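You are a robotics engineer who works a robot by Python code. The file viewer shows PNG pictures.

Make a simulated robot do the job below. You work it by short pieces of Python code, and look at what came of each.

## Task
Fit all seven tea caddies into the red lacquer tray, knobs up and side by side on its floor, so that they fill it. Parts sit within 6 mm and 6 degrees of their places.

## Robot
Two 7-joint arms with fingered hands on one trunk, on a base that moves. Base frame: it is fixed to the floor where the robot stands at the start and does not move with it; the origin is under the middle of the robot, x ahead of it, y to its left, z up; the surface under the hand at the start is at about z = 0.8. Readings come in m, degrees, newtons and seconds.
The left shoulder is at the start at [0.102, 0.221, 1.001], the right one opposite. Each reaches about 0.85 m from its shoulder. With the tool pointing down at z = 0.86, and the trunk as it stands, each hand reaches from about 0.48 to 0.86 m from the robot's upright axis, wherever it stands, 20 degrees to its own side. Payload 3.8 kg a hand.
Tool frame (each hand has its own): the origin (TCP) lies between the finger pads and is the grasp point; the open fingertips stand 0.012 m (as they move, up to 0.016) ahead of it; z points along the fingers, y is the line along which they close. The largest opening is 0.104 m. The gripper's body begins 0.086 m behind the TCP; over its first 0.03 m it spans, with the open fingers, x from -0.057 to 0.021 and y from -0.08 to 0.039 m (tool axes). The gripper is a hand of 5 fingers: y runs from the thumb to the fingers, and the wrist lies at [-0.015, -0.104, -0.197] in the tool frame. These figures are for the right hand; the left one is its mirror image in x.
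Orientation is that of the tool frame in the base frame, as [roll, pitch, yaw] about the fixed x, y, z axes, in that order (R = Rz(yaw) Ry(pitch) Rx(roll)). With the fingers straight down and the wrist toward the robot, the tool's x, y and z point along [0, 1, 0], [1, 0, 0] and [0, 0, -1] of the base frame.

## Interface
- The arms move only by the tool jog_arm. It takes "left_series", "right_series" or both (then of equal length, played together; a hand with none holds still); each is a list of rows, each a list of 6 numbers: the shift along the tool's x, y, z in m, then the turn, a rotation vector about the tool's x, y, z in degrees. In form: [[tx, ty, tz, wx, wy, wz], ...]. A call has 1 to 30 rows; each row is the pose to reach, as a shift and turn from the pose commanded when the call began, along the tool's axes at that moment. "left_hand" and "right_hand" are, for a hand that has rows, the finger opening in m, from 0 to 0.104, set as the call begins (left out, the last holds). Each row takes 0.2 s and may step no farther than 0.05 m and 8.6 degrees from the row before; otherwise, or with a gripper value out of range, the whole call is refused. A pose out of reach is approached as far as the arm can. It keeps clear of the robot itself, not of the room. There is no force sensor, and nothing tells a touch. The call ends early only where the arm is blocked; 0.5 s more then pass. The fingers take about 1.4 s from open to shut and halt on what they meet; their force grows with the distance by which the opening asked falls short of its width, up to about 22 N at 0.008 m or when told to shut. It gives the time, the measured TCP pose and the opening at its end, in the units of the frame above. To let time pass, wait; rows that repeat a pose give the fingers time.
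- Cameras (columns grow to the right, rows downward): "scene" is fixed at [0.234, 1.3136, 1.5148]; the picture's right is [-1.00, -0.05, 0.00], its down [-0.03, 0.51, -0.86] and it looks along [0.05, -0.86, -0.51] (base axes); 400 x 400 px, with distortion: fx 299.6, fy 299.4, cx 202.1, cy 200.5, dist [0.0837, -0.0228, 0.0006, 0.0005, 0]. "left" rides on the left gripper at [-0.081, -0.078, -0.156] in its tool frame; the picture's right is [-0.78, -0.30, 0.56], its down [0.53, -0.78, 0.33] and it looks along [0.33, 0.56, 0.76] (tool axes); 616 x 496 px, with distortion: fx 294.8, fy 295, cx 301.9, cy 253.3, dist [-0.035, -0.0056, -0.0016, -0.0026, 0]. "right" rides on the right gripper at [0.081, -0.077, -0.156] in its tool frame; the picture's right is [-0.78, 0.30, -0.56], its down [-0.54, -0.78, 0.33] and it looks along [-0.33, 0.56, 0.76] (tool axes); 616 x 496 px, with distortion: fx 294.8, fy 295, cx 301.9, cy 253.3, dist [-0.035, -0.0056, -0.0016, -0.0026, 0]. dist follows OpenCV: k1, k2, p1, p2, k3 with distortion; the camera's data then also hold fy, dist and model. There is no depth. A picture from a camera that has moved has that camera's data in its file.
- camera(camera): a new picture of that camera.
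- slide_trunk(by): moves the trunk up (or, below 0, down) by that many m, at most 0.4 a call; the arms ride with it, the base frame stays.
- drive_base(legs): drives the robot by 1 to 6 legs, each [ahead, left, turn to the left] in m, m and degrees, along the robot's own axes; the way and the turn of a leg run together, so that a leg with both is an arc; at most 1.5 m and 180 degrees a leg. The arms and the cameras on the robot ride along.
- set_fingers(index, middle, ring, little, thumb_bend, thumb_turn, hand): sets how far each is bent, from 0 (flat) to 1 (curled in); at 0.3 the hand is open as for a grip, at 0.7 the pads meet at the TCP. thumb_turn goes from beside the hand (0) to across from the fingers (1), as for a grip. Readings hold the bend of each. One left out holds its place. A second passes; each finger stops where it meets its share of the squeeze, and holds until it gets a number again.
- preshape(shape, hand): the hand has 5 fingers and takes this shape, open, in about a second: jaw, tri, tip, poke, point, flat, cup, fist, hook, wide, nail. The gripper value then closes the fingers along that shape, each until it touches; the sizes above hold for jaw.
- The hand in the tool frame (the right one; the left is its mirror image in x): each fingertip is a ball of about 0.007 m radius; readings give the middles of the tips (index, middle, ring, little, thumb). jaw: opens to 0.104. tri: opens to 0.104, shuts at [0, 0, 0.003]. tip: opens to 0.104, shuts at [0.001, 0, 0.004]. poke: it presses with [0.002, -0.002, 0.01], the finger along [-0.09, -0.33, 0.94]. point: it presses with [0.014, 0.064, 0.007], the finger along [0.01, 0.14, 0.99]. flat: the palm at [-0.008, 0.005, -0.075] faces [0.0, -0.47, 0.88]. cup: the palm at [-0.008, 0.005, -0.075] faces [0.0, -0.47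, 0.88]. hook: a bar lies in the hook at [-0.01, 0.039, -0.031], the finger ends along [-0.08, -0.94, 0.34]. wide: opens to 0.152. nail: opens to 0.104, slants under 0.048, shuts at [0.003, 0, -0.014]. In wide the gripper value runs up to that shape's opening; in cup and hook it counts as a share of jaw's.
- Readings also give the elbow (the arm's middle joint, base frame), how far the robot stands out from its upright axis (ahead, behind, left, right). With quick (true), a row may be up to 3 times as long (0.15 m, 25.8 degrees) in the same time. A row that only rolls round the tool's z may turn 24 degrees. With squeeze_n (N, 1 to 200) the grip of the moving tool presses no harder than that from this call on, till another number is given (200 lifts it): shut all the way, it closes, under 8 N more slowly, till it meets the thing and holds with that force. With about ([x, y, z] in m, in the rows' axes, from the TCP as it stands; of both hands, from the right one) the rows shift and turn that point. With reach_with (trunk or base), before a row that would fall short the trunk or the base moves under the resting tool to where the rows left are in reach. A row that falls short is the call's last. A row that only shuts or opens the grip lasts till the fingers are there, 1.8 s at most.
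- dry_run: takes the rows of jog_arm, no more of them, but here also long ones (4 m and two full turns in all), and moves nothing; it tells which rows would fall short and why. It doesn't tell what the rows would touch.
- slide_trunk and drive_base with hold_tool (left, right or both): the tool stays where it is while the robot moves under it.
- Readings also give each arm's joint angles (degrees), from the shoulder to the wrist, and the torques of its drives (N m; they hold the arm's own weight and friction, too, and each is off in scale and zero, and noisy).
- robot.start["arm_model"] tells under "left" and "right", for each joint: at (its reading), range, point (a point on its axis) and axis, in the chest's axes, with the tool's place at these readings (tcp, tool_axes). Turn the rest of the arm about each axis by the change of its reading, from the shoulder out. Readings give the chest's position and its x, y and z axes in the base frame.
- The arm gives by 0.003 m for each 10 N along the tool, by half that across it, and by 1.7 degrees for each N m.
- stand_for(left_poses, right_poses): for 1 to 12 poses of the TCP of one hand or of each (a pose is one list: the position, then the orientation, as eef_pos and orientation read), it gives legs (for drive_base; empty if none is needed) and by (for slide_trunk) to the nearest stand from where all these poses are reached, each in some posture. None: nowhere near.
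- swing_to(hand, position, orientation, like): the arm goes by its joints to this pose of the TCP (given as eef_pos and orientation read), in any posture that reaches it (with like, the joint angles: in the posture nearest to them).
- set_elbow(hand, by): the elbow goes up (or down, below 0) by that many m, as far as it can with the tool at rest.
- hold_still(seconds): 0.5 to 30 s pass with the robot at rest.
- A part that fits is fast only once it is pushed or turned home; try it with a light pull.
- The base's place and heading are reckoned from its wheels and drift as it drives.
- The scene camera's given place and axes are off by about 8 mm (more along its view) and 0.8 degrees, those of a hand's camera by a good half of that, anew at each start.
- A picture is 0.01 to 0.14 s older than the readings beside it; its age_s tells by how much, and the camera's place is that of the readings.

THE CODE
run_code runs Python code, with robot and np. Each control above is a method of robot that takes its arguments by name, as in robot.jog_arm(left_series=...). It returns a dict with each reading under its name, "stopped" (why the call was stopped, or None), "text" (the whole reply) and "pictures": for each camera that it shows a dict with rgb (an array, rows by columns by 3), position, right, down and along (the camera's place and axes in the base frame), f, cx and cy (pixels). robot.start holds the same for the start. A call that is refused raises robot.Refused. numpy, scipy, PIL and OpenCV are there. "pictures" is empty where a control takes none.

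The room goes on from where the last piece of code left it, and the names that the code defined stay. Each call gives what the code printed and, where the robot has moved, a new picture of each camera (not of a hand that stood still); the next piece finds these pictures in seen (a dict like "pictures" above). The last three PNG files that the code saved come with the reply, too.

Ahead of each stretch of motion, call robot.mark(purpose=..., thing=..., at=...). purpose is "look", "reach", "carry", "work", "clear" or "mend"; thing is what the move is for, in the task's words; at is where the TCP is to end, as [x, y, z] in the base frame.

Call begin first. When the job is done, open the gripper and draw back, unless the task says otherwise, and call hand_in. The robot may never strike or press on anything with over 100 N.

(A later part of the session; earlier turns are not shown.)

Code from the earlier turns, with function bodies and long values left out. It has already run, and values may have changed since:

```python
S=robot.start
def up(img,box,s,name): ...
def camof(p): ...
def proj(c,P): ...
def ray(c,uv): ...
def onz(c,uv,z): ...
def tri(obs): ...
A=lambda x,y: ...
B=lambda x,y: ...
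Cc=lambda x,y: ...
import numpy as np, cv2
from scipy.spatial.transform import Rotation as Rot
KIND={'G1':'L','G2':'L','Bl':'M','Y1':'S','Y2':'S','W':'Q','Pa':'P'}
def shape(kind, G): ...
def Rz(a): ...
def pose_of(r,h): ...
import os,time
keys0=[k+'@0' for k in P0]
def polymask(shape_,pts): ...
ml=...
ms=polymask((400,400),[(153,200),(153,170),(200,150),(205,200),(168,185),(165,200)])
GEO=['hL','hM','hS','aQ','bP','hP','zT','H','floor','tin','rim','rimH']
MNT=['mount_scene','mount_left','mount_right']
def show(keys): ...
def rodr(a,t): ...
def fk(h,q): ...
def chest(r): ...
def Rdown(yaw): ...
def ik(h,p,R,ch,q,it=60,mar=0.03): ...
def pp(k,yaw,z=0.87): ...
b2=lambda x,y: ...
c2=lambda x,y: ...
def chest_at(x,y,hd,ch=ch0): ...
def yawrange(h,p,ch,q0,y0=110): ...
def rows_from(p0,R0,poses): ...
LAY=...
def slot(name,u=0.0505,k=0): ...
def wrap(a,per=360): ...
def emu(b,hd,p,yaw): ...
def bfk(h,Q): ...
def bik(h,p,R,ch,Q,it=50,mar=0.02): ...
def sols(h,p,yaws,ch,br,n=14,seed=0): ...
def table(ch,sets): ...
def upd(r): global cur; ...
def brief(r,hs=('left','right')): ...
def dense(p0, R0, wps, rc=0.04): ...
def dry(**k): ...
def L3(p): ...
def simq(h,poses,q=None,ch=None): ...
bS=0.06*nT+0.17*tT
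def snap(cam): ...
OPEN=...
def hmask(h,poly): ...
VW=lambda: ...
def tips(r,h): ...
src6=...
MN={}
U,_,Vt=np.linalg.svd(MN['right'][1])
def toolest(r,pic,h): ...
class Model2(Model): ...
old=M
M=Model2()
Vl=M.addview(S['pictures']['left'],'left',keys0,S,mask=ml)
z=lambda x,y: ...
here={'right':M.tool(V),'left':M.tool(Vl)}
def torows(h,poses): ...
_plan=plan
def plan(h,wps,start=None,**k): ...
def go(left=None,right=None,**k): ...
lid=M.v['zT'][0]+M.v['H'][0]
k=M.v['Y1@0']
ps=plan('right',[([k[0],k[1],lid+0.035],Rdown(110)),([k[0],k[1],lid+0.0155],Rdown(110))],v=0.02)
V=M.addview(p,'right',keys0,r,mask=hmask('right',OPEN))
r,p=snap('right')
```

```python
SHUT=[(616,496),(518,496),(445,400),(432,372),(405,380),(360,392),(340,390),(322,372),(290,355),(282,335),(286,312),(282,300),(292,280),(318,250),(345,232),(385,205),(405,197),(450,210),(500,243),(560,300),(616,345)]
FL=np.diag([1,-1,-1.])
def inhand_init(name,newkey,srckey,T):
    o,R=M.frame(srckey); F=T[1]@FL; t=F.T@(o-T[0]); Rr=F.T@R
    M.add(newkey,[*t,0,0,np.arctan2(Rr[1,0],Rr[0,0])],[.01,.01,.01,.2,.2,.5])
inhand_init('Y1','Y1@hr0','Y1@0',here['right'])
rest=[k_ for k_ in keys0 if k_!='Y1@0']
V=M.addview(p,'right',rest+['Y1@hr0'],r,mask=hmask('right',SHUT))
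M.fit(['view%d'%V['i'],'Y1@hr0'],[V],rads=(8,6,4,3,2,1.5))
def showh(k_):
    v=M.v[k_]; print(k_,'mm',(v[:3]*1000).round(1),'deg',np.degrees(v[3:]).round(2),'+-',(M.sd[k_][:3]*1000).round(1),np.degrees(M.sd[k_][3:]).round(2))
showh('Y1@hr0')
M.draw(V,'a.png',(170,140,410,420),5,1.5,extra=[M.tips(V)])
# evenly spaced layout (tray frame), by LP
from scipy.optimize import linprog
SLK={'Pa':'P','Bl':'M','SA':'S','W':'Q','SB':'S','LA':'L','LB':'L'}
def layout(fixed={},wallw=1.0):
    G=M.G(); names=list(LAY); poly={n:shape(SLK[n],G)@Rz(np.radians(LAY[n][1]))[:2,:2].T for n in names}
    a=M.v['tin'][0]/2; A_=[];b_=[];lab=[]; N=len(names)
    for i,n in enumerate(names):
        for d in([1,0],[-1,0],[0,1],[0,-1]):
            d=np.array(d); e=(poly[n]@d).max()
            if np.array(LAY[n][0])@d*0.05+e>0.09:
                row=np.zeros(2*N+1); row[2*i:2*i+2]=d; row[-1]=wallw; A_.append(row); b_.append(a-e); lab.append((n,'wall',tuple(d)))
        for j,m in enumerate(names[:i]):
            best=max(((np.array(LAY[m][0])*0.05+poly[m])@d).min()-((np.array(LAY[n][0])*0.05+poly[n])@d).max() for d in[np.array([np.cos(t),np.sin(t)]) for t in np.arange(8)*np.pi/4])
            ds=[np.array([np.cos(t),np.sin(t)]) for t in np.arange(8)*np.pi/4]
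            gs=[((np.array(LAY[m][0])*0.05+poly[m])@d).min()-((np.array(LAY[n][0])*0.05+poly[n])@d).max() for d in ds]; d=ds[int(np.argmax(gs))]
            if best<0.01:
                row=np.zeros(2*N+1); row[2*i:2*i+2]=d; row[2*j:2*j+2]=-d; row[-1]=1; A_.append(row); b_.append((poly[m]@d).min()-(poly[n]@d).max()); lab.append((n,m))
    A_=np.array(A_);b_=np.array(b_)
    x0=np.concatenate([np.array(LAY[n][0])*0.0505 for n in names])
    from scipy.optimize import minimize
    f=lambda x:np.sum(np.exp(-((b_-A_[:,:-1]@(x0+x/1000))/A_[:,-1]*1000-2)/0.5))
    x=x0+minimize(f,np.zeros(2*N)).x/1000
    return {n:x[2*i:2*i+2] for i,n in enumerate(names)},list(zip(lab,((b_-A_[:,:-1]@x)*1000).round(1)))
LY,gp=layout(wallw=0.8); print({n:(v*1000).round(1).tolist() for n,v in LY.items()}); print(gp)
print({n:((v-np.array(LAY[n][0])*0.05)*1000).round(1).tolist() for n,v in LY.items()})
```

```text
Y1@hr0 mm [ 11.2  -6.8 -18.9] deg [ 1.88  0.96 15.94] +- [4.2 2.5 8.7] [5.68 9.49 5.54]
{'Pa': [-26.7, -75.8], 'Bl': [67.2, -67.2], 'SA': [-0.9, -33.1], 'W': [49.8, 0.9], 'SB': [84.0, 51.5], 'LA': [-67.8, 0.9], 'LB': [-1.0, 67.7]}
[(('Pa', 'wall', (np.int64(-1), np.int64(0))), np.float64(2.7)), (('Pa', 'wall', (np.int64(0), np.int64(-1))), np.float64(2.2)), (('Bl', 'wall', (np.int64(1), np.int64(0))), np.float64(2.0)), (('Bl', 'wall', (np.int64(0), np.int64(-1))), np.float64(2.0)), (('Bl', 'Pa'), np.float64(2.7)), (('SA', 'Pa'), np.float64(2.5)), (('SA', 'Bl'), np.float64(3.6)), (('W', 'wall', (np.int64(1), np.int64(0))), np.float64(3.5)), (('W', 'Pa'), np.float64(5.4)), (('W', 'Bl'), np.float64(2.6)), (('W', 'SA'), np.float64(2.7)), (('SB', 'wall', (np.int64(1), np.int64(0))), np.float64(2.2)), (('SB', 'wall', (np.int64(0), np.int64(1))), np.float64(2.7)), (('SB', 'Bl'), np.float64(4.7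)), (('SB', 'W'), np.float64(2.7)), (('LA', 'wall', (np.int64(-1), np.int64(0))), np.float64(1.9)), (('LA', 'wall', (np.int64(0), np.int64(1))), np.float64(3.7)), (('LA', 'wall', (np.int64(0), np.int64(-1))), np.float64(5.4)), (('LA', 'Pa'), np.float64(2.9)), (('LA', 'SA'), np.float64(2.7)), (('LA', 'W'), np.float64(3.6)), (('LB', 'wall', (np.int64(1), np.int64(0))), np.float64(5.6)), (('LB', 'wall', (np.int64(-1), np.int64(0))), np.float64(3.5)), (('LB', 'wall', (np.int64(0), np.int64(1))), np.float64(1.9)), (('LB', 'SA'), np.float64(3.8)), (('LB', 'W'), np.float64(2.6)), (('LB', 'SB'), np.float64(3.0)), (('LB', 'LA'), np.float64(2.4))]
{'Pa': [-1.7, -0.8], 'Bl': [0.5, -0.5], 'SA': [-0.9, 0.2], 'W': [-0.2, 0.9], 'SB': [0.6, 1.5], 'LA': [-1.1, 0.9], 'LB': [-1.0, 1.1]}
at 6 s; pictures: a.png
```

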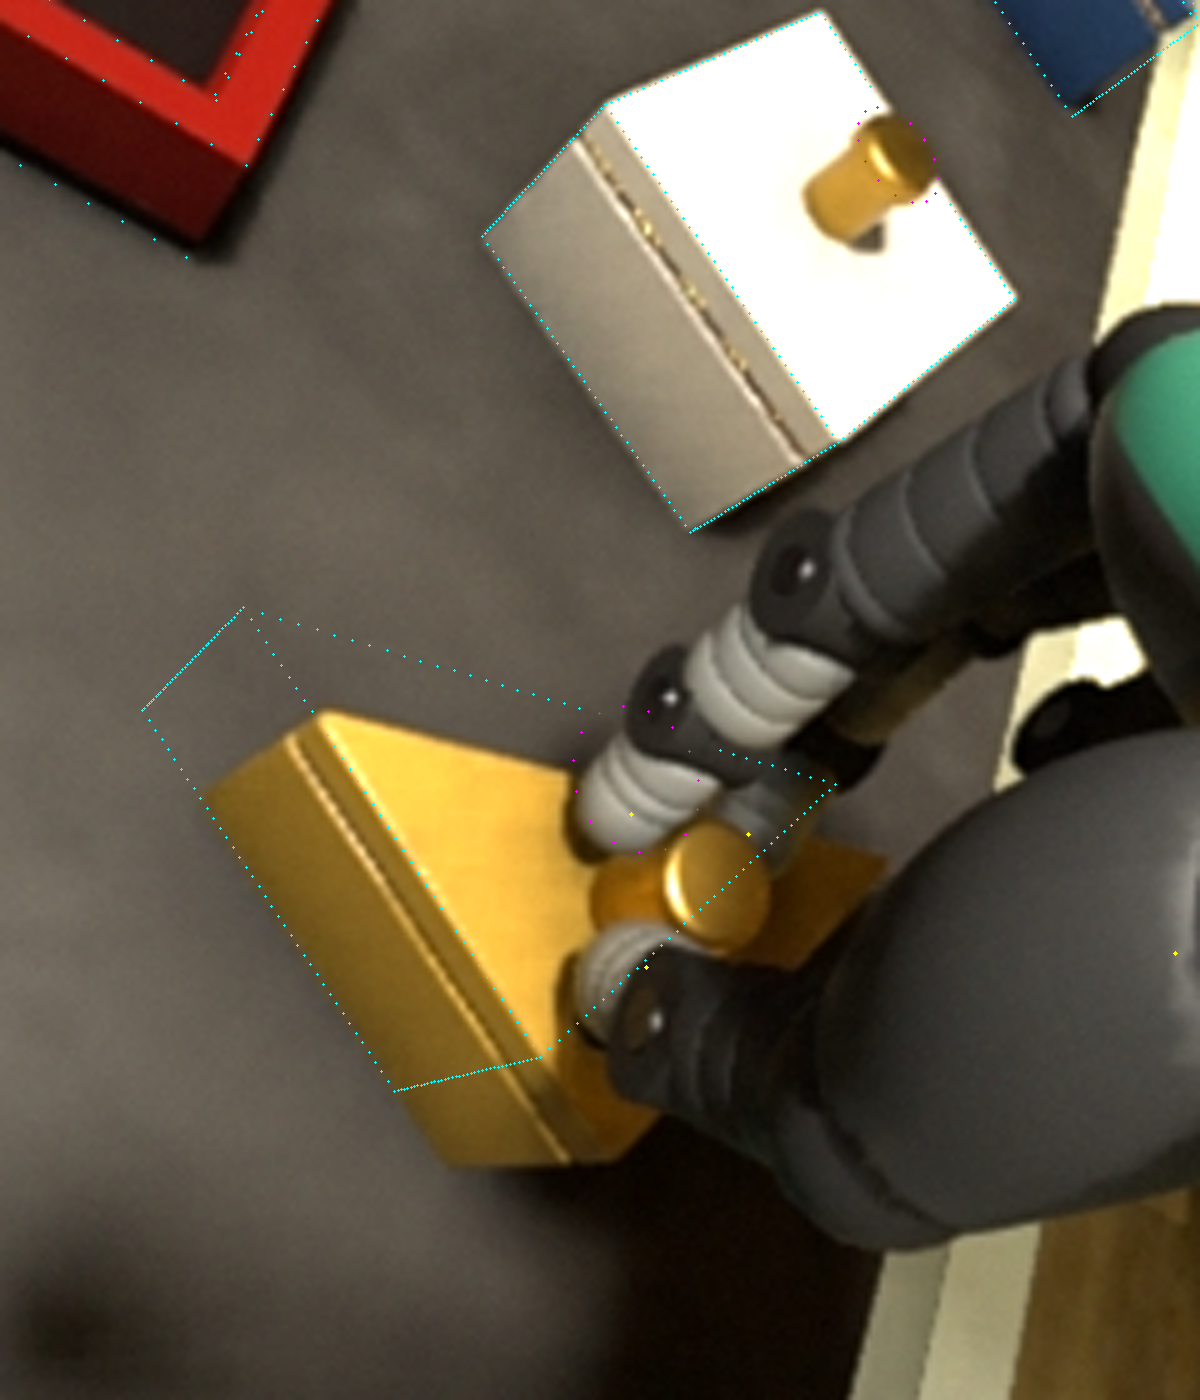

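```python
src7=r'''
NK=20
class Model3(Model2):
    def verts(s,V,key):
        X=Model2.verts(s,V,key)
        if key=='tray': return X
        o,R=s.frame(key,V); a=np.arange(NK)*2*np.pi/NK; kr,kz=s.v['knob']
        return np.vstack([X,np.c_[kr*np.cos(a),kr*np.sin(a),np.full(NK,kz)]@R.T+o])
    def measure(s,V,rad=3,keys=None,step=3):
        Model2.measure(s,V,rad,keys,step)
        if V['cam']=='scene': return
        c=s.cam(V); Hh,Ww=V['img'].shape[:2]
        for key in (keys or V['keys']):
            if key=='tray': continue
            X=s.verts(V,key); n0=len(X)-NK; P=X[n0:]; o,R=s.frame(key,V); cen=P.mean(0); Q=(P-c['t'])@c['R'].T
            d=c['t']-cen; dist=np.linalg.norm(d)
            if Q[:,2].min()<0.05 or (np.hypot(Q[:,0],Q[:,1])/Q[:,2]).max()>1.2 or dist>0.33 or d@R[:,2]/dist<0.62: continue
            uv=proj(c,P); tg=np.roll(uv,-1,0)-np.roll(uv,1,0); tg/=np.linalg.norm(tg,axis=1,keepdims=True); nn=np.c_[-tg[:,1],tg[:,0]]
            dh=d-R[:,2]*(d@R[:,2]); dh/=np.linalg.norm(dh); side=(P-cen)@dh/s.v['knob'][0]
            O=[]; ss=np.arange(-rad-1.5,rad+1.51,0.25); sg=ss[2:-2]
            mk=V.get('kmask',V['mask']) if '@h' not in key else None
            for m in range(NK):
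                u=uv[m]
                if side[m]>0.35 or not(4<u[0]<Ww-5 and 4<u[1]<Hh-5) or (mk is not None and mk[int(u[1]),int(u[0])]): continue
                pts=u+nn[m]*ss[:,None]; pg=np.stack([map_coordinates(ch,[pts[:,1],pts[:,0]],order=1) for ch in V['lin']],-1)**(1/2.2)
                g=np.linalg.norm(pg[4:]-pg[:-4],axis=1); k=np.argmax(g*np.exp(-0.5*(sg/rad)**2))
                if k<3 or k>len(sg)-4 or g[k]<0.03 or g[k]<g[k-2] or g[k]<g[k+2]: continue
                y=g[k-3:k+4]; wt=np.clip(y-0.6*y.max(),0,None); dd=(wt*sg[k-3:k+4]).sum()/wt.sum()
                O.append([n0+m,n0+m,0,*(u+nn[m]*dd),*nn[m],0.49])
            if O: V['obs'][key]=np.vstack([V['obs'][key],O])
    def coarse(s,V,key,idx,spans,n=400,rounds=5,seed=0,okeys=None):
        rng=np.random.default_rng(seed); img=V['img'].astype(np.float32)/255
        okeys=okeys or [key]; c=s.cam(V); sol=s.solids(V); SM={}
        for ok_ in okeys:
            X=s.verts(V,ok_); L=[]
            for i,j,w in s.edges(ok_):
                f=np.linspace(0.06,0.94,max(4,int(np.linalg.norm(X[i]-X[j])/0.004))); P=X[i]+f[:,None]*(X[j]-X[i]); Q=(P-c['t'])@c['R'].T
                vis=~s.hidden(sol,P,c['t'])&(Q[:,2]>0.03)&(np.hypot(Q[:,0],Q[:,1])<1.4*Q[:,2])
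                L+=[(i,j,x,max(w,0.6)) for x in f[vis]]
            if L: SM[ok_]=np.array(L)
        best=s.v[key].copy(); v0=best.copy(); spans=np.array(spans,float)
        for rd in range(rounds):
            sg=max(0.8,2.5*0.7**rd); b=cv2.GaussianBlur(img,(0,0),sg); gx=cv2.Sobel(b,cv2.CV_32F,1,0,ksize=1)*sg; gy=cv2.Sobel(b,cv2.CV_32F,0,1,ksize=1)*sg
            if V['mask'] is not None: gx[V['mask']]=0; gy[V['mask']]=0
            def score(v):
                s.v[key]=v; c=s.cam(V); tot=0
                for ok_,L in SM.items():
                    X=s.verts(V,ok_); i=L[:,0].astype(int); j=L[:,1].astype(int); P=X[i]+L[:,2:3]*(X[j]-X[i])
                    uv=proj(c,P); tg=proj(c,P+1e-3*(X[j]-X[i]))-uv; tg/=np.linalg.norm(tg,axis=1,keepdims=True)
                    u=uv.astype(np.float32)[None]; ax=cv2.remap(gx,u[...,0],u[...,1],cv2.INTER_LINEAR)[0]; ay=cv2.remap(gy,u[...,0],u[...,1],cv2.INTER_LINEAR)[0]
                    g=np.linalg.norm(-ax*tg[:,1:2]+ay*tg[:,0:1],axis=1); tot+=np.sum(L[:,3]*np.tanh(g/0.15))
                return tot-0.5*np.sum(((v-v0)[idx]/spans)**2)
            bs=score(best.copy())
            for t in range(n):
                v=best.copy(); v[idx]+=rng.normal(size=len(idx))*spans*0.55**rd*rng.choice([1,.5,.25]); sc_=score(v)
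                if sc_>bs: bs=sc_;best=v
        s.v[key]=best; return bs
'''
open('lib7.py','w').write(src7); exec(src7)
M.__class__=Model3; M.add('knob',[0.008,0.019],[.001,.002])
V['use']=False
UV=lambda:[V_ for V_ in M.views if V_['use']]
M.fit(['knob'],UV(),rads=(2,1.5,1.5)); show(['knob'])
def inhand_init(newkey,srckey,T):
    o,R=M.frame(srckey); F=T[1]@FL; t=F.T@(o-T[0]); Rr=F.T@R
    M.add(newkey,[*t,0,0,np.arctan2(Rr[1,0],Rr[0,0])],[.004,.004,.0012,.08,.08,.3])
inhand_init('Y1@hr0','Y1@0',M.tool(V)); print(M.v['Y1@hr0'])
M.coarse(V,'Y1@hr0',[0,1,3,4,5],[.003,.003,.03,.03,.1])
M.fit(['view%d'%V['i'],'Y1@hr0'],[V],rads=(2,1.5,1.5)); showh('Y1@hr0')
M.draw(V,'a.png',(170,140,410,420),5,1.5,extra=[M.tips(V)])
```

```text
knob [0.0082 0.0194] +- [0.0005 0.0009]
[ 0.0001  0.0002 -0.0152  0.      0.      0.2496]
Y1@hr0 mm [ -1.    1.8 -14.9] deg [-0.13 -1.14 17.33] +- [0.6 0.4 0.9] [1.26 2.28 1.02]
at 6 s; pictures: a.png
```

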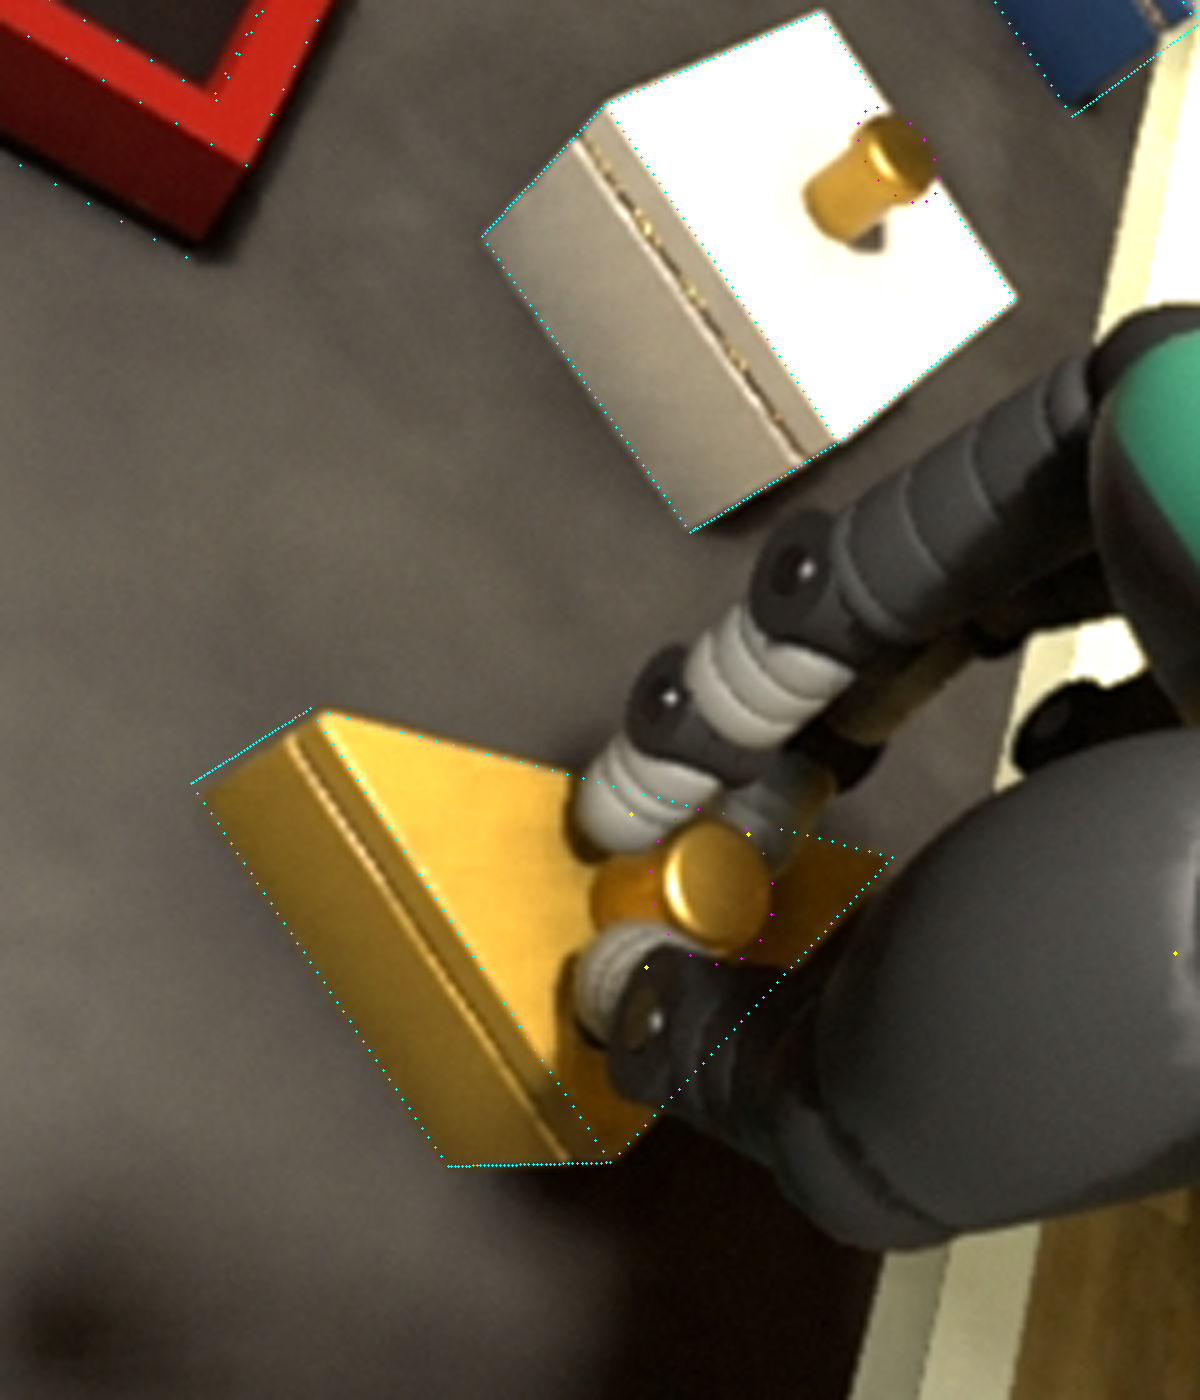

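```python
def edges(s,key):
    if key=='tray':
        return [(o+i,o+(i+1)%4,w) for o,w in((0,1),(4,1),(8,.4),(12,.1)) for i in range(4)]
    kd=KIND[key.split('@')[0]]; n=4 if kd in 'QP' else 3
    vert={'Q':[0,1,2,3],'P':[1,3]}.get(kd,[0]); wb=0.7 if '@h' in key else 0.25
    return [(i,(i+1)%n,1) for i in range(n)]+[(n+i,n+(i+1)%n,wb) for i in range(n)]+[(i,n+i,.6) for i in vert]
Model3.edges=edges
def vres(s,V,keys=None,raw=False):
    r=Model.vres(s,V,keys,raw)
    if raw: return r
    r=r*(1 if V['cam']=='scene' else 2)
    if V.get('tipobs'):
        t,R=s.mount(V['cam']); c=dict(R=R,t=t,K=V['c']['K'],d=V['c']['d'])
        r=np.concatenate([r]+[(proj(c,P)[0]-uv)/sg for P,uv,sg in V['tipobs']])
    return r
Model3.vres=vres
def slotw(n,xy=None):
    t=M.v[M.traykey]; return t[:2]+Rz(t[2])[:2,:2]@(LY[n] if xy is None else xy), t[2]+np.radians(LAY[n][1])
c,a=slotw('SB'); yawp=np.degrees(a-M.v['Y1@hr0'][5]); print(c,yawp)
pe,Re=emu(bS,18,[*c,0.94],yawp); print(pe)
here['right']=M.tool(V); p0=here['right'][0]
ps=plan('right',[([p0[0],p0[1],0.94],Rdown(108),0.05),(pe,Re)],v=0.035)
dry(right=ps)
robot.mark(purpose='carry',thing='small yellow tea caddy to the tray',at=L3([*c,0.87]))
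r=go(right=ps); print(r['right_fingertips'])
r,p=snap('right')
M.add('Y1@hr1',M.v['Y1@hr0'],[.003,.003,.002,.1,.1,.3])
V=M.addview(p,'right',rest+['Y1@hr1'],r,mask=hmask('right',SHUT))
M.coarse(V,'Y1@hr1',[0,1,3,4,5],[.002,.002,.04,.04,.06])
M.fit(['view%d'%V['i'],'Y1@hr1'],[V],rads=(3,2,1.5)); showh('Y1@hr1')
M.draw(V,'a.png',(170,140,410,420),5,1.5,extra=[M.tips(V)])
```

```text
[0.6214 0.3793] 99.91871897392247
[ 0.6482 -0.0013  0.94  ]
every row is in reach
right fingertips at the last pose, as now bent (base frame): [[0.653, 0.007, 0.936], [0.657, -0.012, 0.936], [0.637, -0.025, 0.996], [0.634, -0.036, 1.003], [0.634, 0.0, 0.938]]
t 8.3 stopped None chest [0.0645, -0.0007, 1.0124] base [-0.0014, -0.0017, -0.1]
right [0.6482, -0.0026, 0.94] [-179.7, -0.1, 81.9] w 0.0063 q [125.6, 17.8, -88.9, 81.0, -110.1, 86.5, -109.0] elbow [0.3772, -0.2829, 1.0802]
right reading - aim mm [-0.  -1.3  0. ] deg [ 0.14  0.28 -0.02]
[[0.0084, 0.0029, 0.0029], [-0.009, 0.0099, 0.0041], [-0.0252, -0.0037, -0.0655], [-0.0377, -0.0062, -0.0701], [0.0007, -0.0111, 0.0026]]
Y1@hr1 mm [ -1.    1.4 -13.3] deg [ 3.45 -5.08 11.03] +- [0.3 0.3 0.8] [0.52 0.59 0.46]
at 8 s; pictures: scene, right, a.png
```

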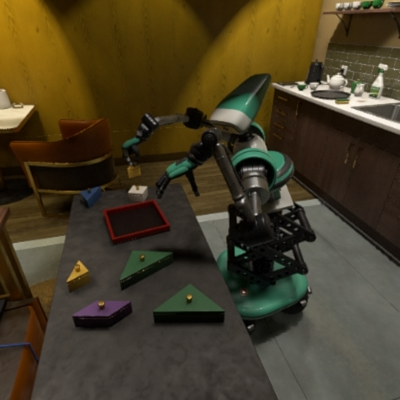

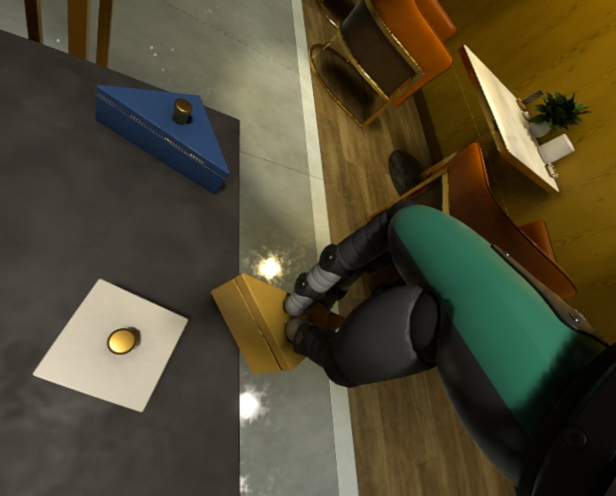

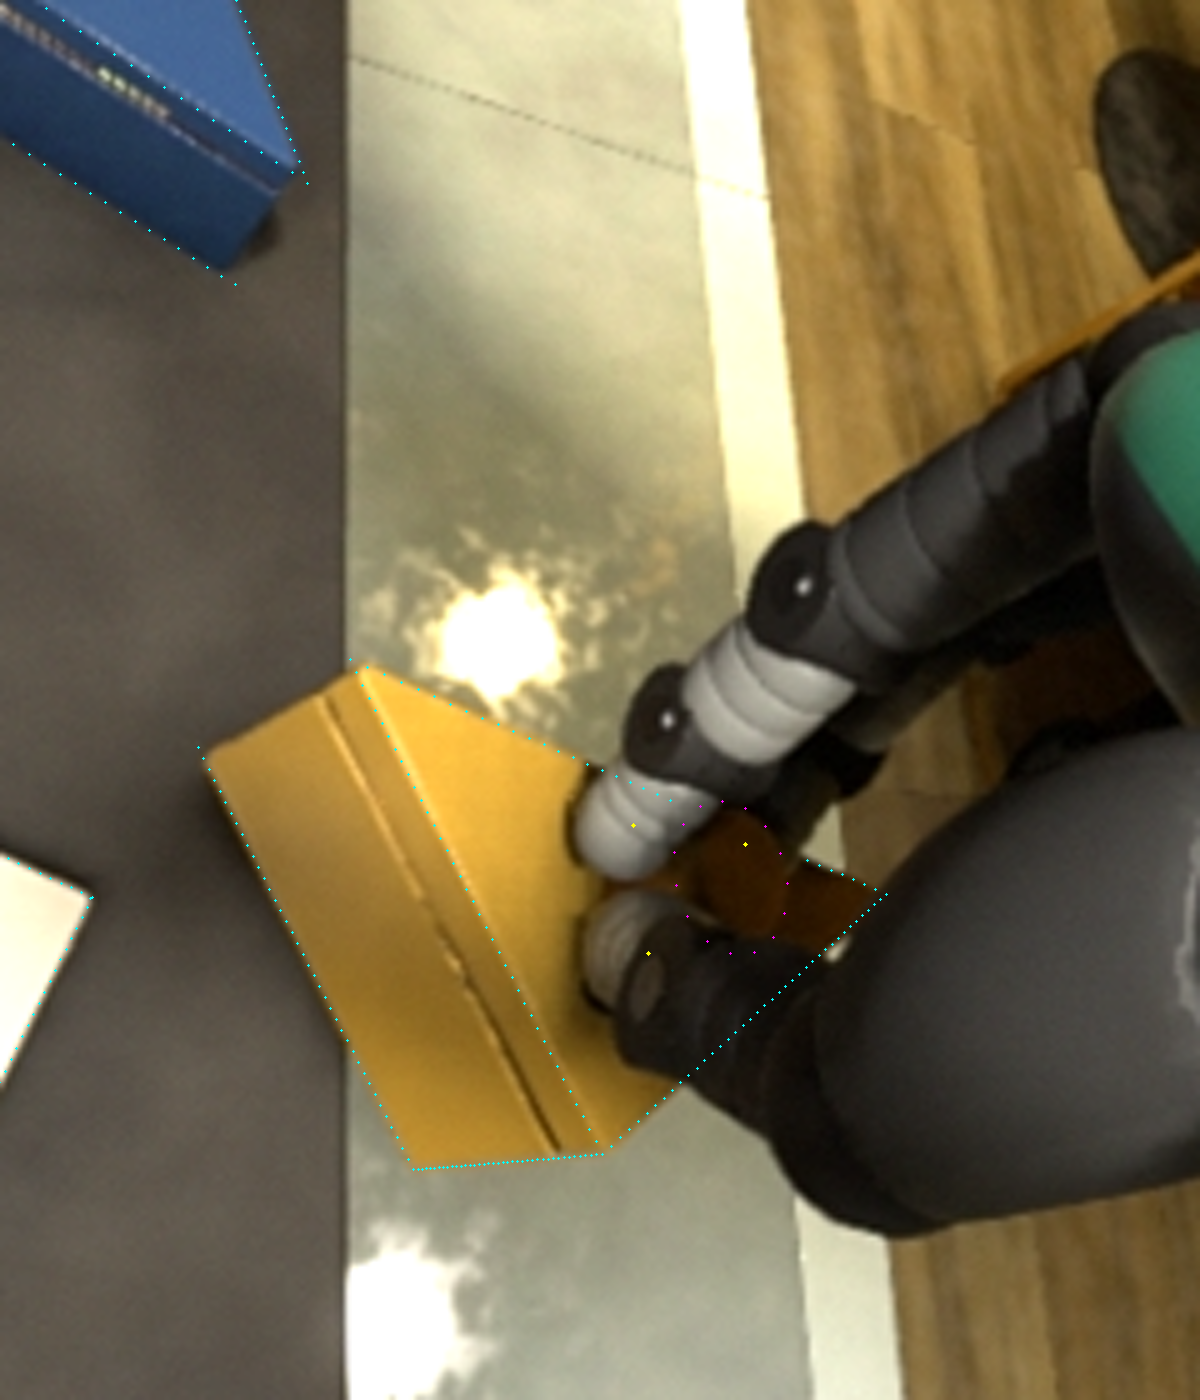

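```python
M.fit(GEO+MNT+keys0+['tray@0','Y1@hr1','knob']+['view%d'%V_['i'] for V_ in UV() if V_['cam']!='scene'],UV(),rads=(2,1.5))
show(GEO+MNT+['tray@0','Bl@0','W@0'])
th=np.radians(18); v=Rz(-th/2)[:2,:2]@bS/(np.sin(th/2)/(th/2)); print(v)
robot.mark(purpose='carry',thing='small yellow tea caddy to the tray',at=L3([*c,0.94]))
r=upd(robot.drive_base(legs=[[float(v[0]),float(v[1]),18.0]])); brief(r); print(r['right_fingertips'])
```

```text
hL [0.1957] +- [0.0008]
hM [0.1388] +- [0.0005]
hS [0.0962] +- [0.0003]
aQ [0.0691] +- [0.0002]
bP [0.0974] +- [0.0031]
hP [0.0486] +- [0.0022]
zT [0.8006] +- [0.0015]
H [0.0448] +- [0.0003]
floor [0.0061] +- [0.0011]
tin [0.2049] +- [0.0006]
rim [0.008] +- [0.]
rimH [0.0292] +- [0.0004]
mount_scene [-0.0016  0.0032  0.0007 -0.0044 -0.0002  0.0064] +- [0.0037 0.0037 0.005  0.0046 0.0042 0.0056]
mount_left [ 0.0043 -0.001   0.0068 -0.0009  0.0003  0.0018] +- [0.0023 0.0019 0.0025 0.0016 0.0014 0.0018]
mount_right [-0.0039 -0.0005  0.0027 -0.0047 -0.0024  0.0047] +- [0.0019 0.0015 0.0023 0.0007 0.0008 0.0017]
tray@0 [0.5716 0.2953 0.4772] +- [0.0014 0.0011 0.0028]
Bl@0 [ 0.8208  0.1299 -1.6558] +- [0.0016 0.0013 0.0034]
W@0 [ 0.6108  0.0859 -0.088 ] +- [0.0012 0.0009 0.003 ]
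[0.0328 0.178 ]
t 10.5 stopped None chest [0.0651, 0.2012, 1.0122] base [0.0034, 0.1818, 18.2]
left [0.2108, 0.7188, 1.035] [179.9, 0.0, 108.1] w 0.1035 q [13.4, 73.8, 66.2, 118.1, 89.7, -115.2, 14.6] elbow [-0.0473, 0.6993, 0.9451]
right [0.6198, 0.3794, 0.9397] [-179.8, -0.2, 100.1] w 0.0055 q [125.6, 17.9, -88.9, 81.2, -110.2, 86.4, -108.9] elbow [0.4466, 0.0282, 1.0792]
[[0.0091, 0.0034, 0.0043], [-0.008, 0.0103, 0.0034], [-0.0252, -0.0037, -0.0655], [-0.0377, -0.0062, -0.0701], [0.0009, -0.0123, 0.0016]]
at 11 s; pictures: scene, right, left
```

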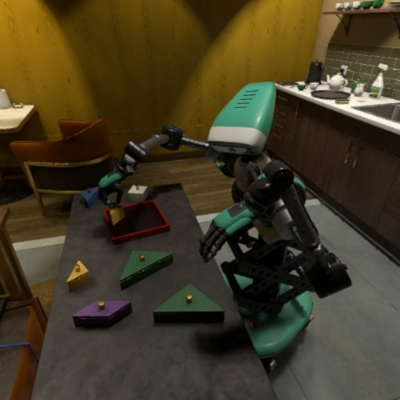

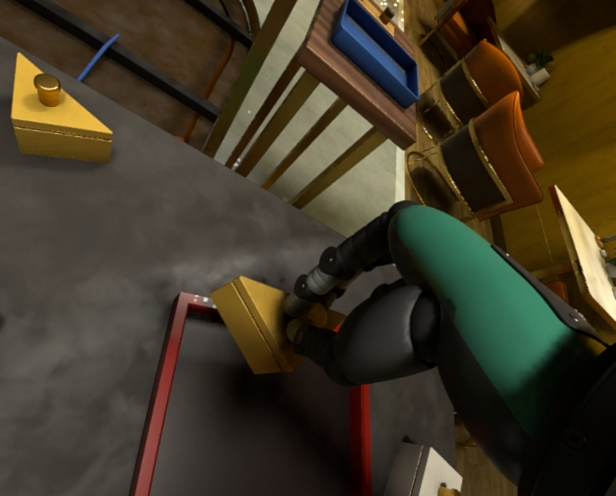

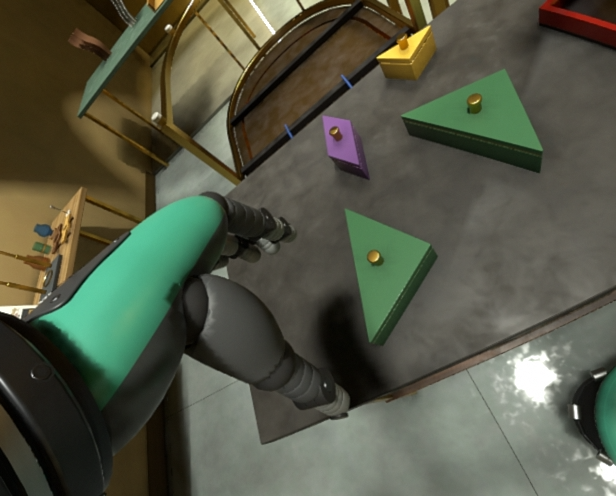

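```python
M.add('base1',[0,0,0],[.01,.01,.02])
r,p=snap('right'); _,pl=snap('left')
M.add('Y1@hr2',M.v['Y1@hr1'],[.003,.003,.002,.1,.1,.3])
V=M.addview(p,'right',rest+['Y1@hr2'],r,mask=hmask('right',SHUT),base='base1')
V2=M.addview(pl,'left',rest,r,mask=ml,base='base1')
M.coarse(V,'base1',[0,1,2],[.005,.005,.01],okeys=['tray','Y2@0','W@0'],n=200); print(M.v['base1'])
M.coarse(V,'Y1@hr2',[0,1,3,4,5],[.001,.001,.02,.02,.04],n=200)
M.fit(['base1','Y1@hr2','view%d'%V['i'],'view%d'%V2['i']]+rest[:4],[V,V2],rads=(4,3))
def allfit(extra,rads=(2,1.5),views=None):
    vs=views or UV(); ks=[k_ for V_ in vs for k_ in V_['keys']+[V_['tray']]]
    M.fit(GEO+MNT+['knob','base1']+ks+extra+['view%d'%V_['i'] for V_ in vs if V_['cam']!='scene'],vs,rads=rads)
t0=time.time(); allfit([]); print(time.time()-t0)
show(GEO+MNT+['base1','tray@0']+keys0+VW()); showh('Y1@hr1'); showh('Y1@hr2')
for V_ in UV(): rr=M.vres(V_,raw=True); print(V_['cam'],len(rr),np.median(np.abs(rr)).round(3))
M.draw(V,'a.png',(110,240,480,496),3.5,1.5,extra=[M.tips(V)]); M.draw(V2,'b.png',(280,0,616,360),3.5,1.5)
```

```text
[ 0.0011 -0.0006 -0.0046]
15.308547973632812
hL [0.1959] +- [0.0006]
hM [0.1389] +- [0.0005]
hS [0.0962] +- [0.0003]
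aQ [0.0692] +- [0.0002]
bP [0.0973] +- [0.0008]
hP [0.048] +- [0.0005]
zT [0.8003] +- [0.0013]
H [0.0449] +- [0.0003]
floor [0.006] +- [0.0011]
tin [0.2052] +- [0.0005]
rim [0.0079] +- [0.]
rimH [0.0292] +- [0.0003]
mount_scene [-0.0006  0.0032 -0.0007 -0.0045 -0.0004  0.0067] +- [0.0029 0.0034 0.0035 0.0043 0.0035 0.0047]
mount_left [ 0.0059 -0.0015  0.0062 -0.0014  0.0001  0.0018] +- [0.0019 0.0015 0.0022 0.0015 0.0013 0.0016]
mount_right [-0.0043 -0.0006  0.0024 -0.0047 -0.0022  0.0049] +- [0.0017 0.0014 0.0021 0.0007 0.0007 0.0014]
base1 [ 0.0012 -0.0002 -0.0029] +- [0.0012 0.0012 0.0014]
tray@0 [0.5719 0.2955 0.4773] +- [0.0013 0.0011 0.0026]
G1@0 [ 0.4788  0.5673 -2.3874] +- [0.0018 0.0016 0.003 ]
G2@0 [ 0.3107  0.7255 -3.0795] +- [0.0022 0.0021 0.0031]
Y2@0 [ 0.6668  0.6227 -4.6818] +- [0.002  0.0018 0.0033]
Pa@0 [0.5438 0.7587 0.0362] +- [0.0022 0.0021 0.0065]
W@0 [ 0.611   0.0859 -0.088 ] +- [0.001  0.0009 0.0029]
Y1@0 [ 0.4837  0.033  -4.1119] +- [0.001  0.0008 0.0031]
Bl@0 [ 0.8212  0.1299 -1.6559] +- [0.0014 0.0012 0.0033]
view1 [-0.0001 -0.0011 -0.0001  0.     -0.0004  0.0008] +- [0.0011 0.0011 0.0009 0.0005 0.0005 0.0006]
view2 [-0.0009 -0.0011  0.0001  0.0001  0.0001  0.    ] +- [0.0012 0.0012 0.0012 0.0007 0.0007 0.0006]
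view3 [ 0.001   0.0005  0.001   0.0001  0.0004 -0.0002] +- [0.0009 0.0009 0.0008 0.0004 0.0005 0.0004]
view4 [-0.0002 -0.0002 -0.0009  0.0004  0.0003  0.0001] +- [0.0009 0.0009 0.0008 0.0005 0.0004 0.0005]
view5 [-0.0003  0.     -0.0003 -0.0003  0.0001 -0.0002] +- None
view6 [-0.0007  0.0011  0.0004 -0.0004 -0.0001 -0.0003] +- [0.0014 0.0012 0.001  0.0006 0.0006 0.0005]
view7 [-0.0003 -0.0002 -0.0003 -0.     -0.     -0.0002] +- [0.001  0.0014 0.0012 0.0007 0.0007 0.0004]
view8 [0.0002 0.0015 0.0003 0.     0.     0.    ] +- [0.0012 0.0012 0.0013 0.0007 0.0007 0.0006]
Y1@hr1 mm [ -2.1   0.5 -14.4] deg [ 2.93 -4.73 11.11] +- [0.8 0.9 1.2] [0.57 0.66 0.5 ]
Y1@hr2 mm [ -1.8   0.5 -14.3] deg [ 2.51 -4.89 14.  ] +- [0.8 0.9 1.3] [0.5  0.59 0.44]
scene 251 0.182
right 465 0.121
left 650 0.07
right 529 0.089
right 524 0.119
right 342 0.072
right 450 0.073
left 398 0.052
at 11 s; pictures: a.png, b.png
```

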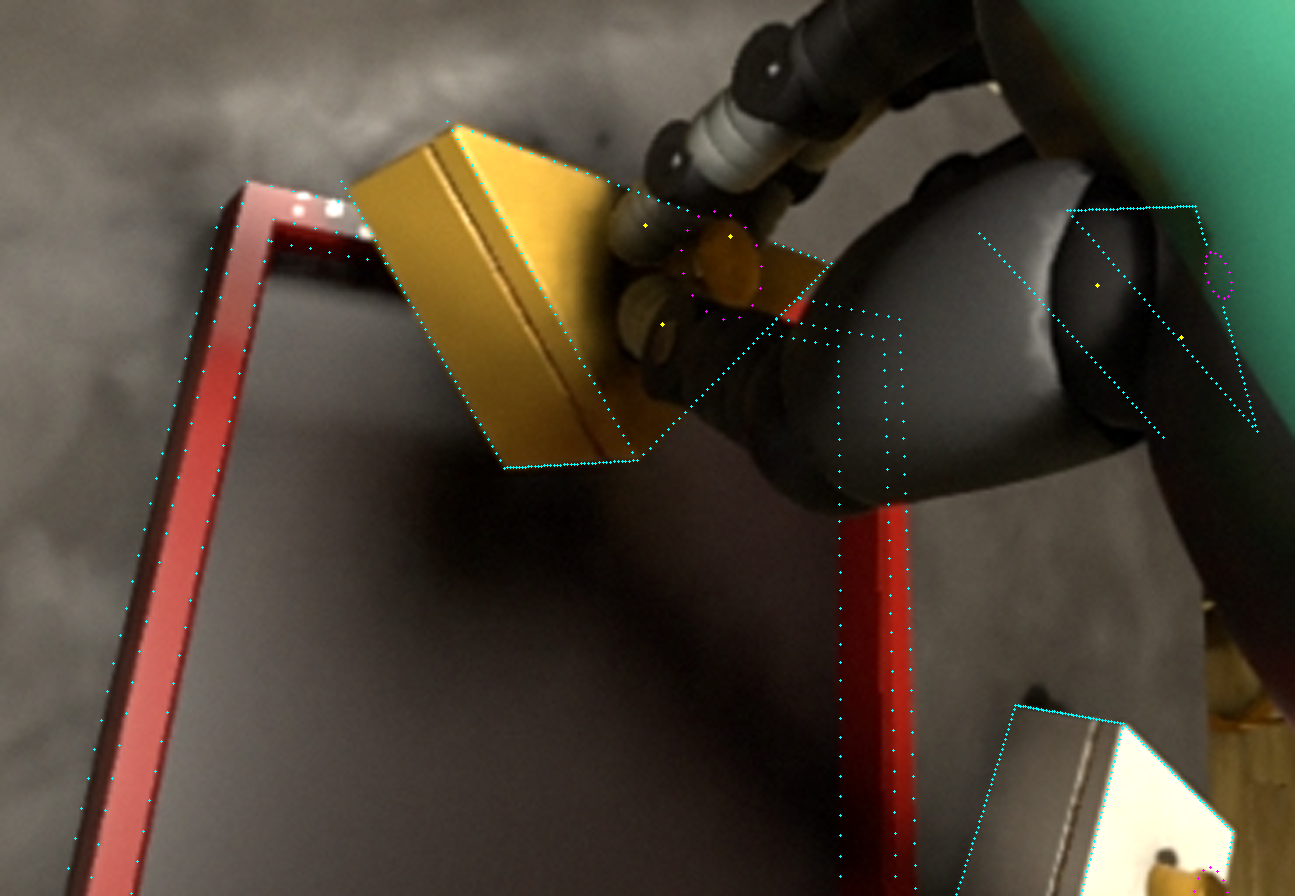

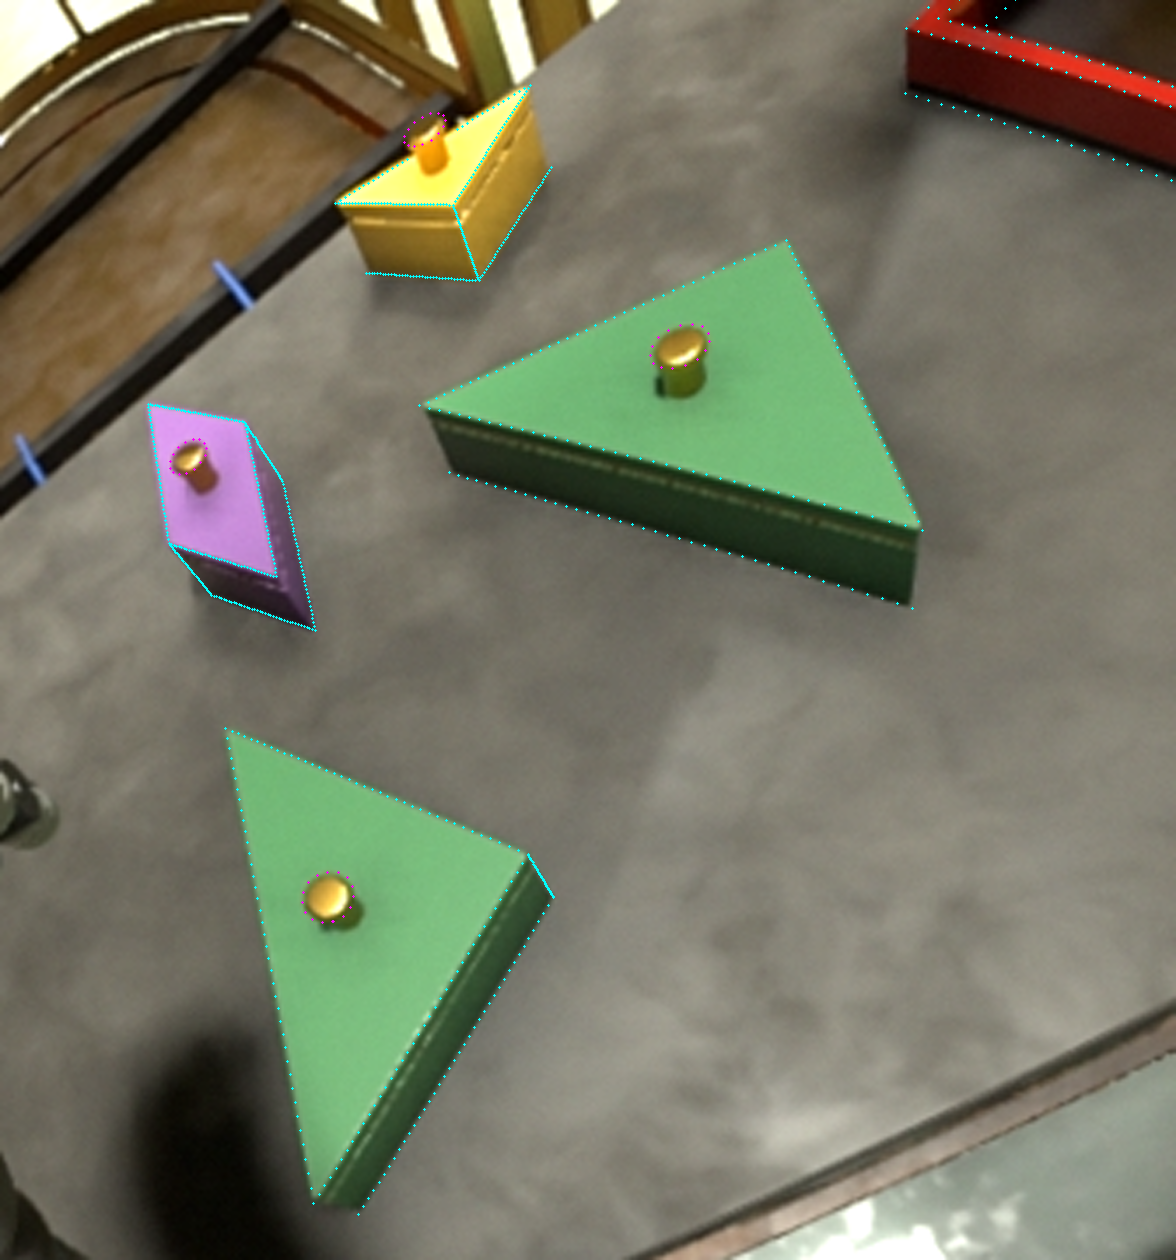

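```python
def toolfor(hk,xy,a,zlid):
    v=M.v[hk]; Rin=Rot.from_rotvec([v[3],v[4],0]).as_matrix()@Rz(v[5]); F=Rz(a)@Rin.T
    return np.array([xy[0],xy[1],zlid])-F@v[:3],F@FL
def zs():
    z=M.v['zT'][0]; H=M.v['H'][0]; return dict(lid=z+H,seat=z+H+M.v['floor'][0],rim=z+M.v['rimH'][0],H=H)
def report(hk,V,sl):
    t=M.v[M.traykey]; o,R=M.frame(hk,V); Rt=Rz(t[2]); H=M.v['H'][0]
    top=Rt.T@(o-[t[0],t[1],0]); bot=Rt.T@(o-R[:,2]*H-[t[0],t[1],0]); Rr=Rt.T@R
    print(hk,'top off',((top[:2]-LY[sl])*1000).round(1),'bottom off',((bot[:2]-LY[sl])*1000).round(1),'above seat',round((o[2]-zs()['seat'])*1000,1),'yaw off',round(wrap(np.degrees(np.arctan2(Rr[1,0],Rr[0,0]))-LAY[sl][1],{'W':90,'Pa':180}.get(sl,360)),2),'tilt',np.degrees(Rr[:2,2]).round(2))
LY,gp=layout(wallw=0.8); print({n:(v*1000).round(1).tolist() for n,v in LY.items()}); print([(a[:2],float(b)) for a,b in gp if b<3.5])
here['right']=M.tool(V); here['left']=M.tool(V2)
report('Y1@hr2',V,'SB')
c,a=slotw('SB'); Z=zs()
T=toolfor('Y1@hr2',c,a,Z['rim']+0.007+Z['H'])
ps=plan('right',[T],v=0.02,w=3)
robot.mark(purpose='carry',thing='small yellow tea caddy into the tray',at=L3(toolfor('Y1@hr2',c,a,Z['seat'])[0]))
r=go(right=ps); print(r['right_fingertips'])
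cnt={'Y1':2}
def look(h,name,keys,poly=None,full=False,big=1):
    r,p=snap(h); old='%s@h%s%d'%(name,h[0],cnt[name]); cnt[name]+=1; hk='%s@h%s%d'%(name,h[0],cnt[name])
    M.add(hk,M.v[old],[.002,.002,.001,.1,.1,.3])
    V=M.addview(p,h,keys+[hk],r,mask=hmask(h,poly or SHUT),base='base1'); vk='view%d'%V['i']
    M.coarse(V,hk,[0,1,3,4,5],np.array([.001,.001,.025,.025,.05])*big,n=300)
    M.fit([vk],[V],rads=(4,3),keys=keys+['tray'])
    M.fit([vk,hk],[V],rads=(2,1.5,1.5)); showh(hk); here[h]=M.tool(V)
    rr=M.vres(V,raw=True); r2_=M.vres(V,[hk],raw=True); print('res',len(rr),np.median(np.abs(rr)).round(3),len(r2_),np.median(np.abs(r2_)).round(3),'view',M.v[vk])
    return V,hk
V,hk=look('right','Y1',rest); report(hk,V,'SB')
M.draw(V,'a.png',(110,200,480,496),3.5,1.5,extra=[M.tips(V)])
```

```text
{'Pa': [-26.7, -76.3], 'Bl': [67.6, -67.6], 'SA': [-0.9, -33.6], 'W': [50.1, 0.6], 'SB': [84.3, 51.4], 'LA': [-67.9, 0.7], 'LB': [-0.9, 67.9]}
[(('Pa', 'wall'), 3.3), (('Pa', 'wall'), 2.3), (('Bl', 'wall'), 2.3), (('Bl', 'wall'), 2.3), (('Bl', 'Pa'), 3.0), (('SA', 'Pa'), 2.7), (('W', 'Bl'), 2.9), (('W', 'SA'), 2.9), (('SB', 'wall'), 2.3), (('SB', 'wall'), 3.1), (('SB', 'W'), 2.9), (('LA', 'wall'), 2.0), (('LA', 'Pa'), 3.1), (('LA', 'SA'), 2.9), (('LB', 'wall'), 2.0), (('LB', 'W'), 2.9), (('LB', 'SB'), 3.0), (('LB', 'LA'), 2.6)]
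Y1@hr2 top off [-3.3 -0.5] bottom off [-4.1  3.9] above seat 74.1 yaw off -3.48 tilt [ 1.   -5.62]
t 11.6 stopped None chest [0.065, 0.2014, 1.0122] base [0.0034, 0.1817, 18.2]
right [0.62, 0.3836, 0.895] [177.5, 5.1, 103.4] w 0.0055 q [123.2, 16.8, -93.4, 83.8, -115.5, 84.0, -108.9] elbow [0.4492, 0.0354, 1.0701]
right reading - aim mm [-2.3  0.8 -0.5] deg [-0.21 -0.03  0.16]
[[0.0091, 0.0034, 0.0043], [-0.008, 0.0103, 0.0034], [-0.0252, -0.0037, -0.0655], [-0.0377, -0.0062, -0.0701], [0.0009, -0.0123, 0.0016]]
Y1@hr3 mm [ -1.9   0.6 -14.2] deg [ 2.52 -4.98 13.93] +- [0.2 0.4 0.7] [0.59 0.77 0.51]
res 446 0.057 50 0.044 view [ 0.0028  0.0014  0.0013  0.0009  0.0007 -0.    ]
Y1@hr3 top off [0.1 0.6] bottom off [0.  0.6] above seat 29.3 yaw off -0.03 tilt [ 0.03 -0.03]
at 12 s; pictures: scene, right, a.png
```

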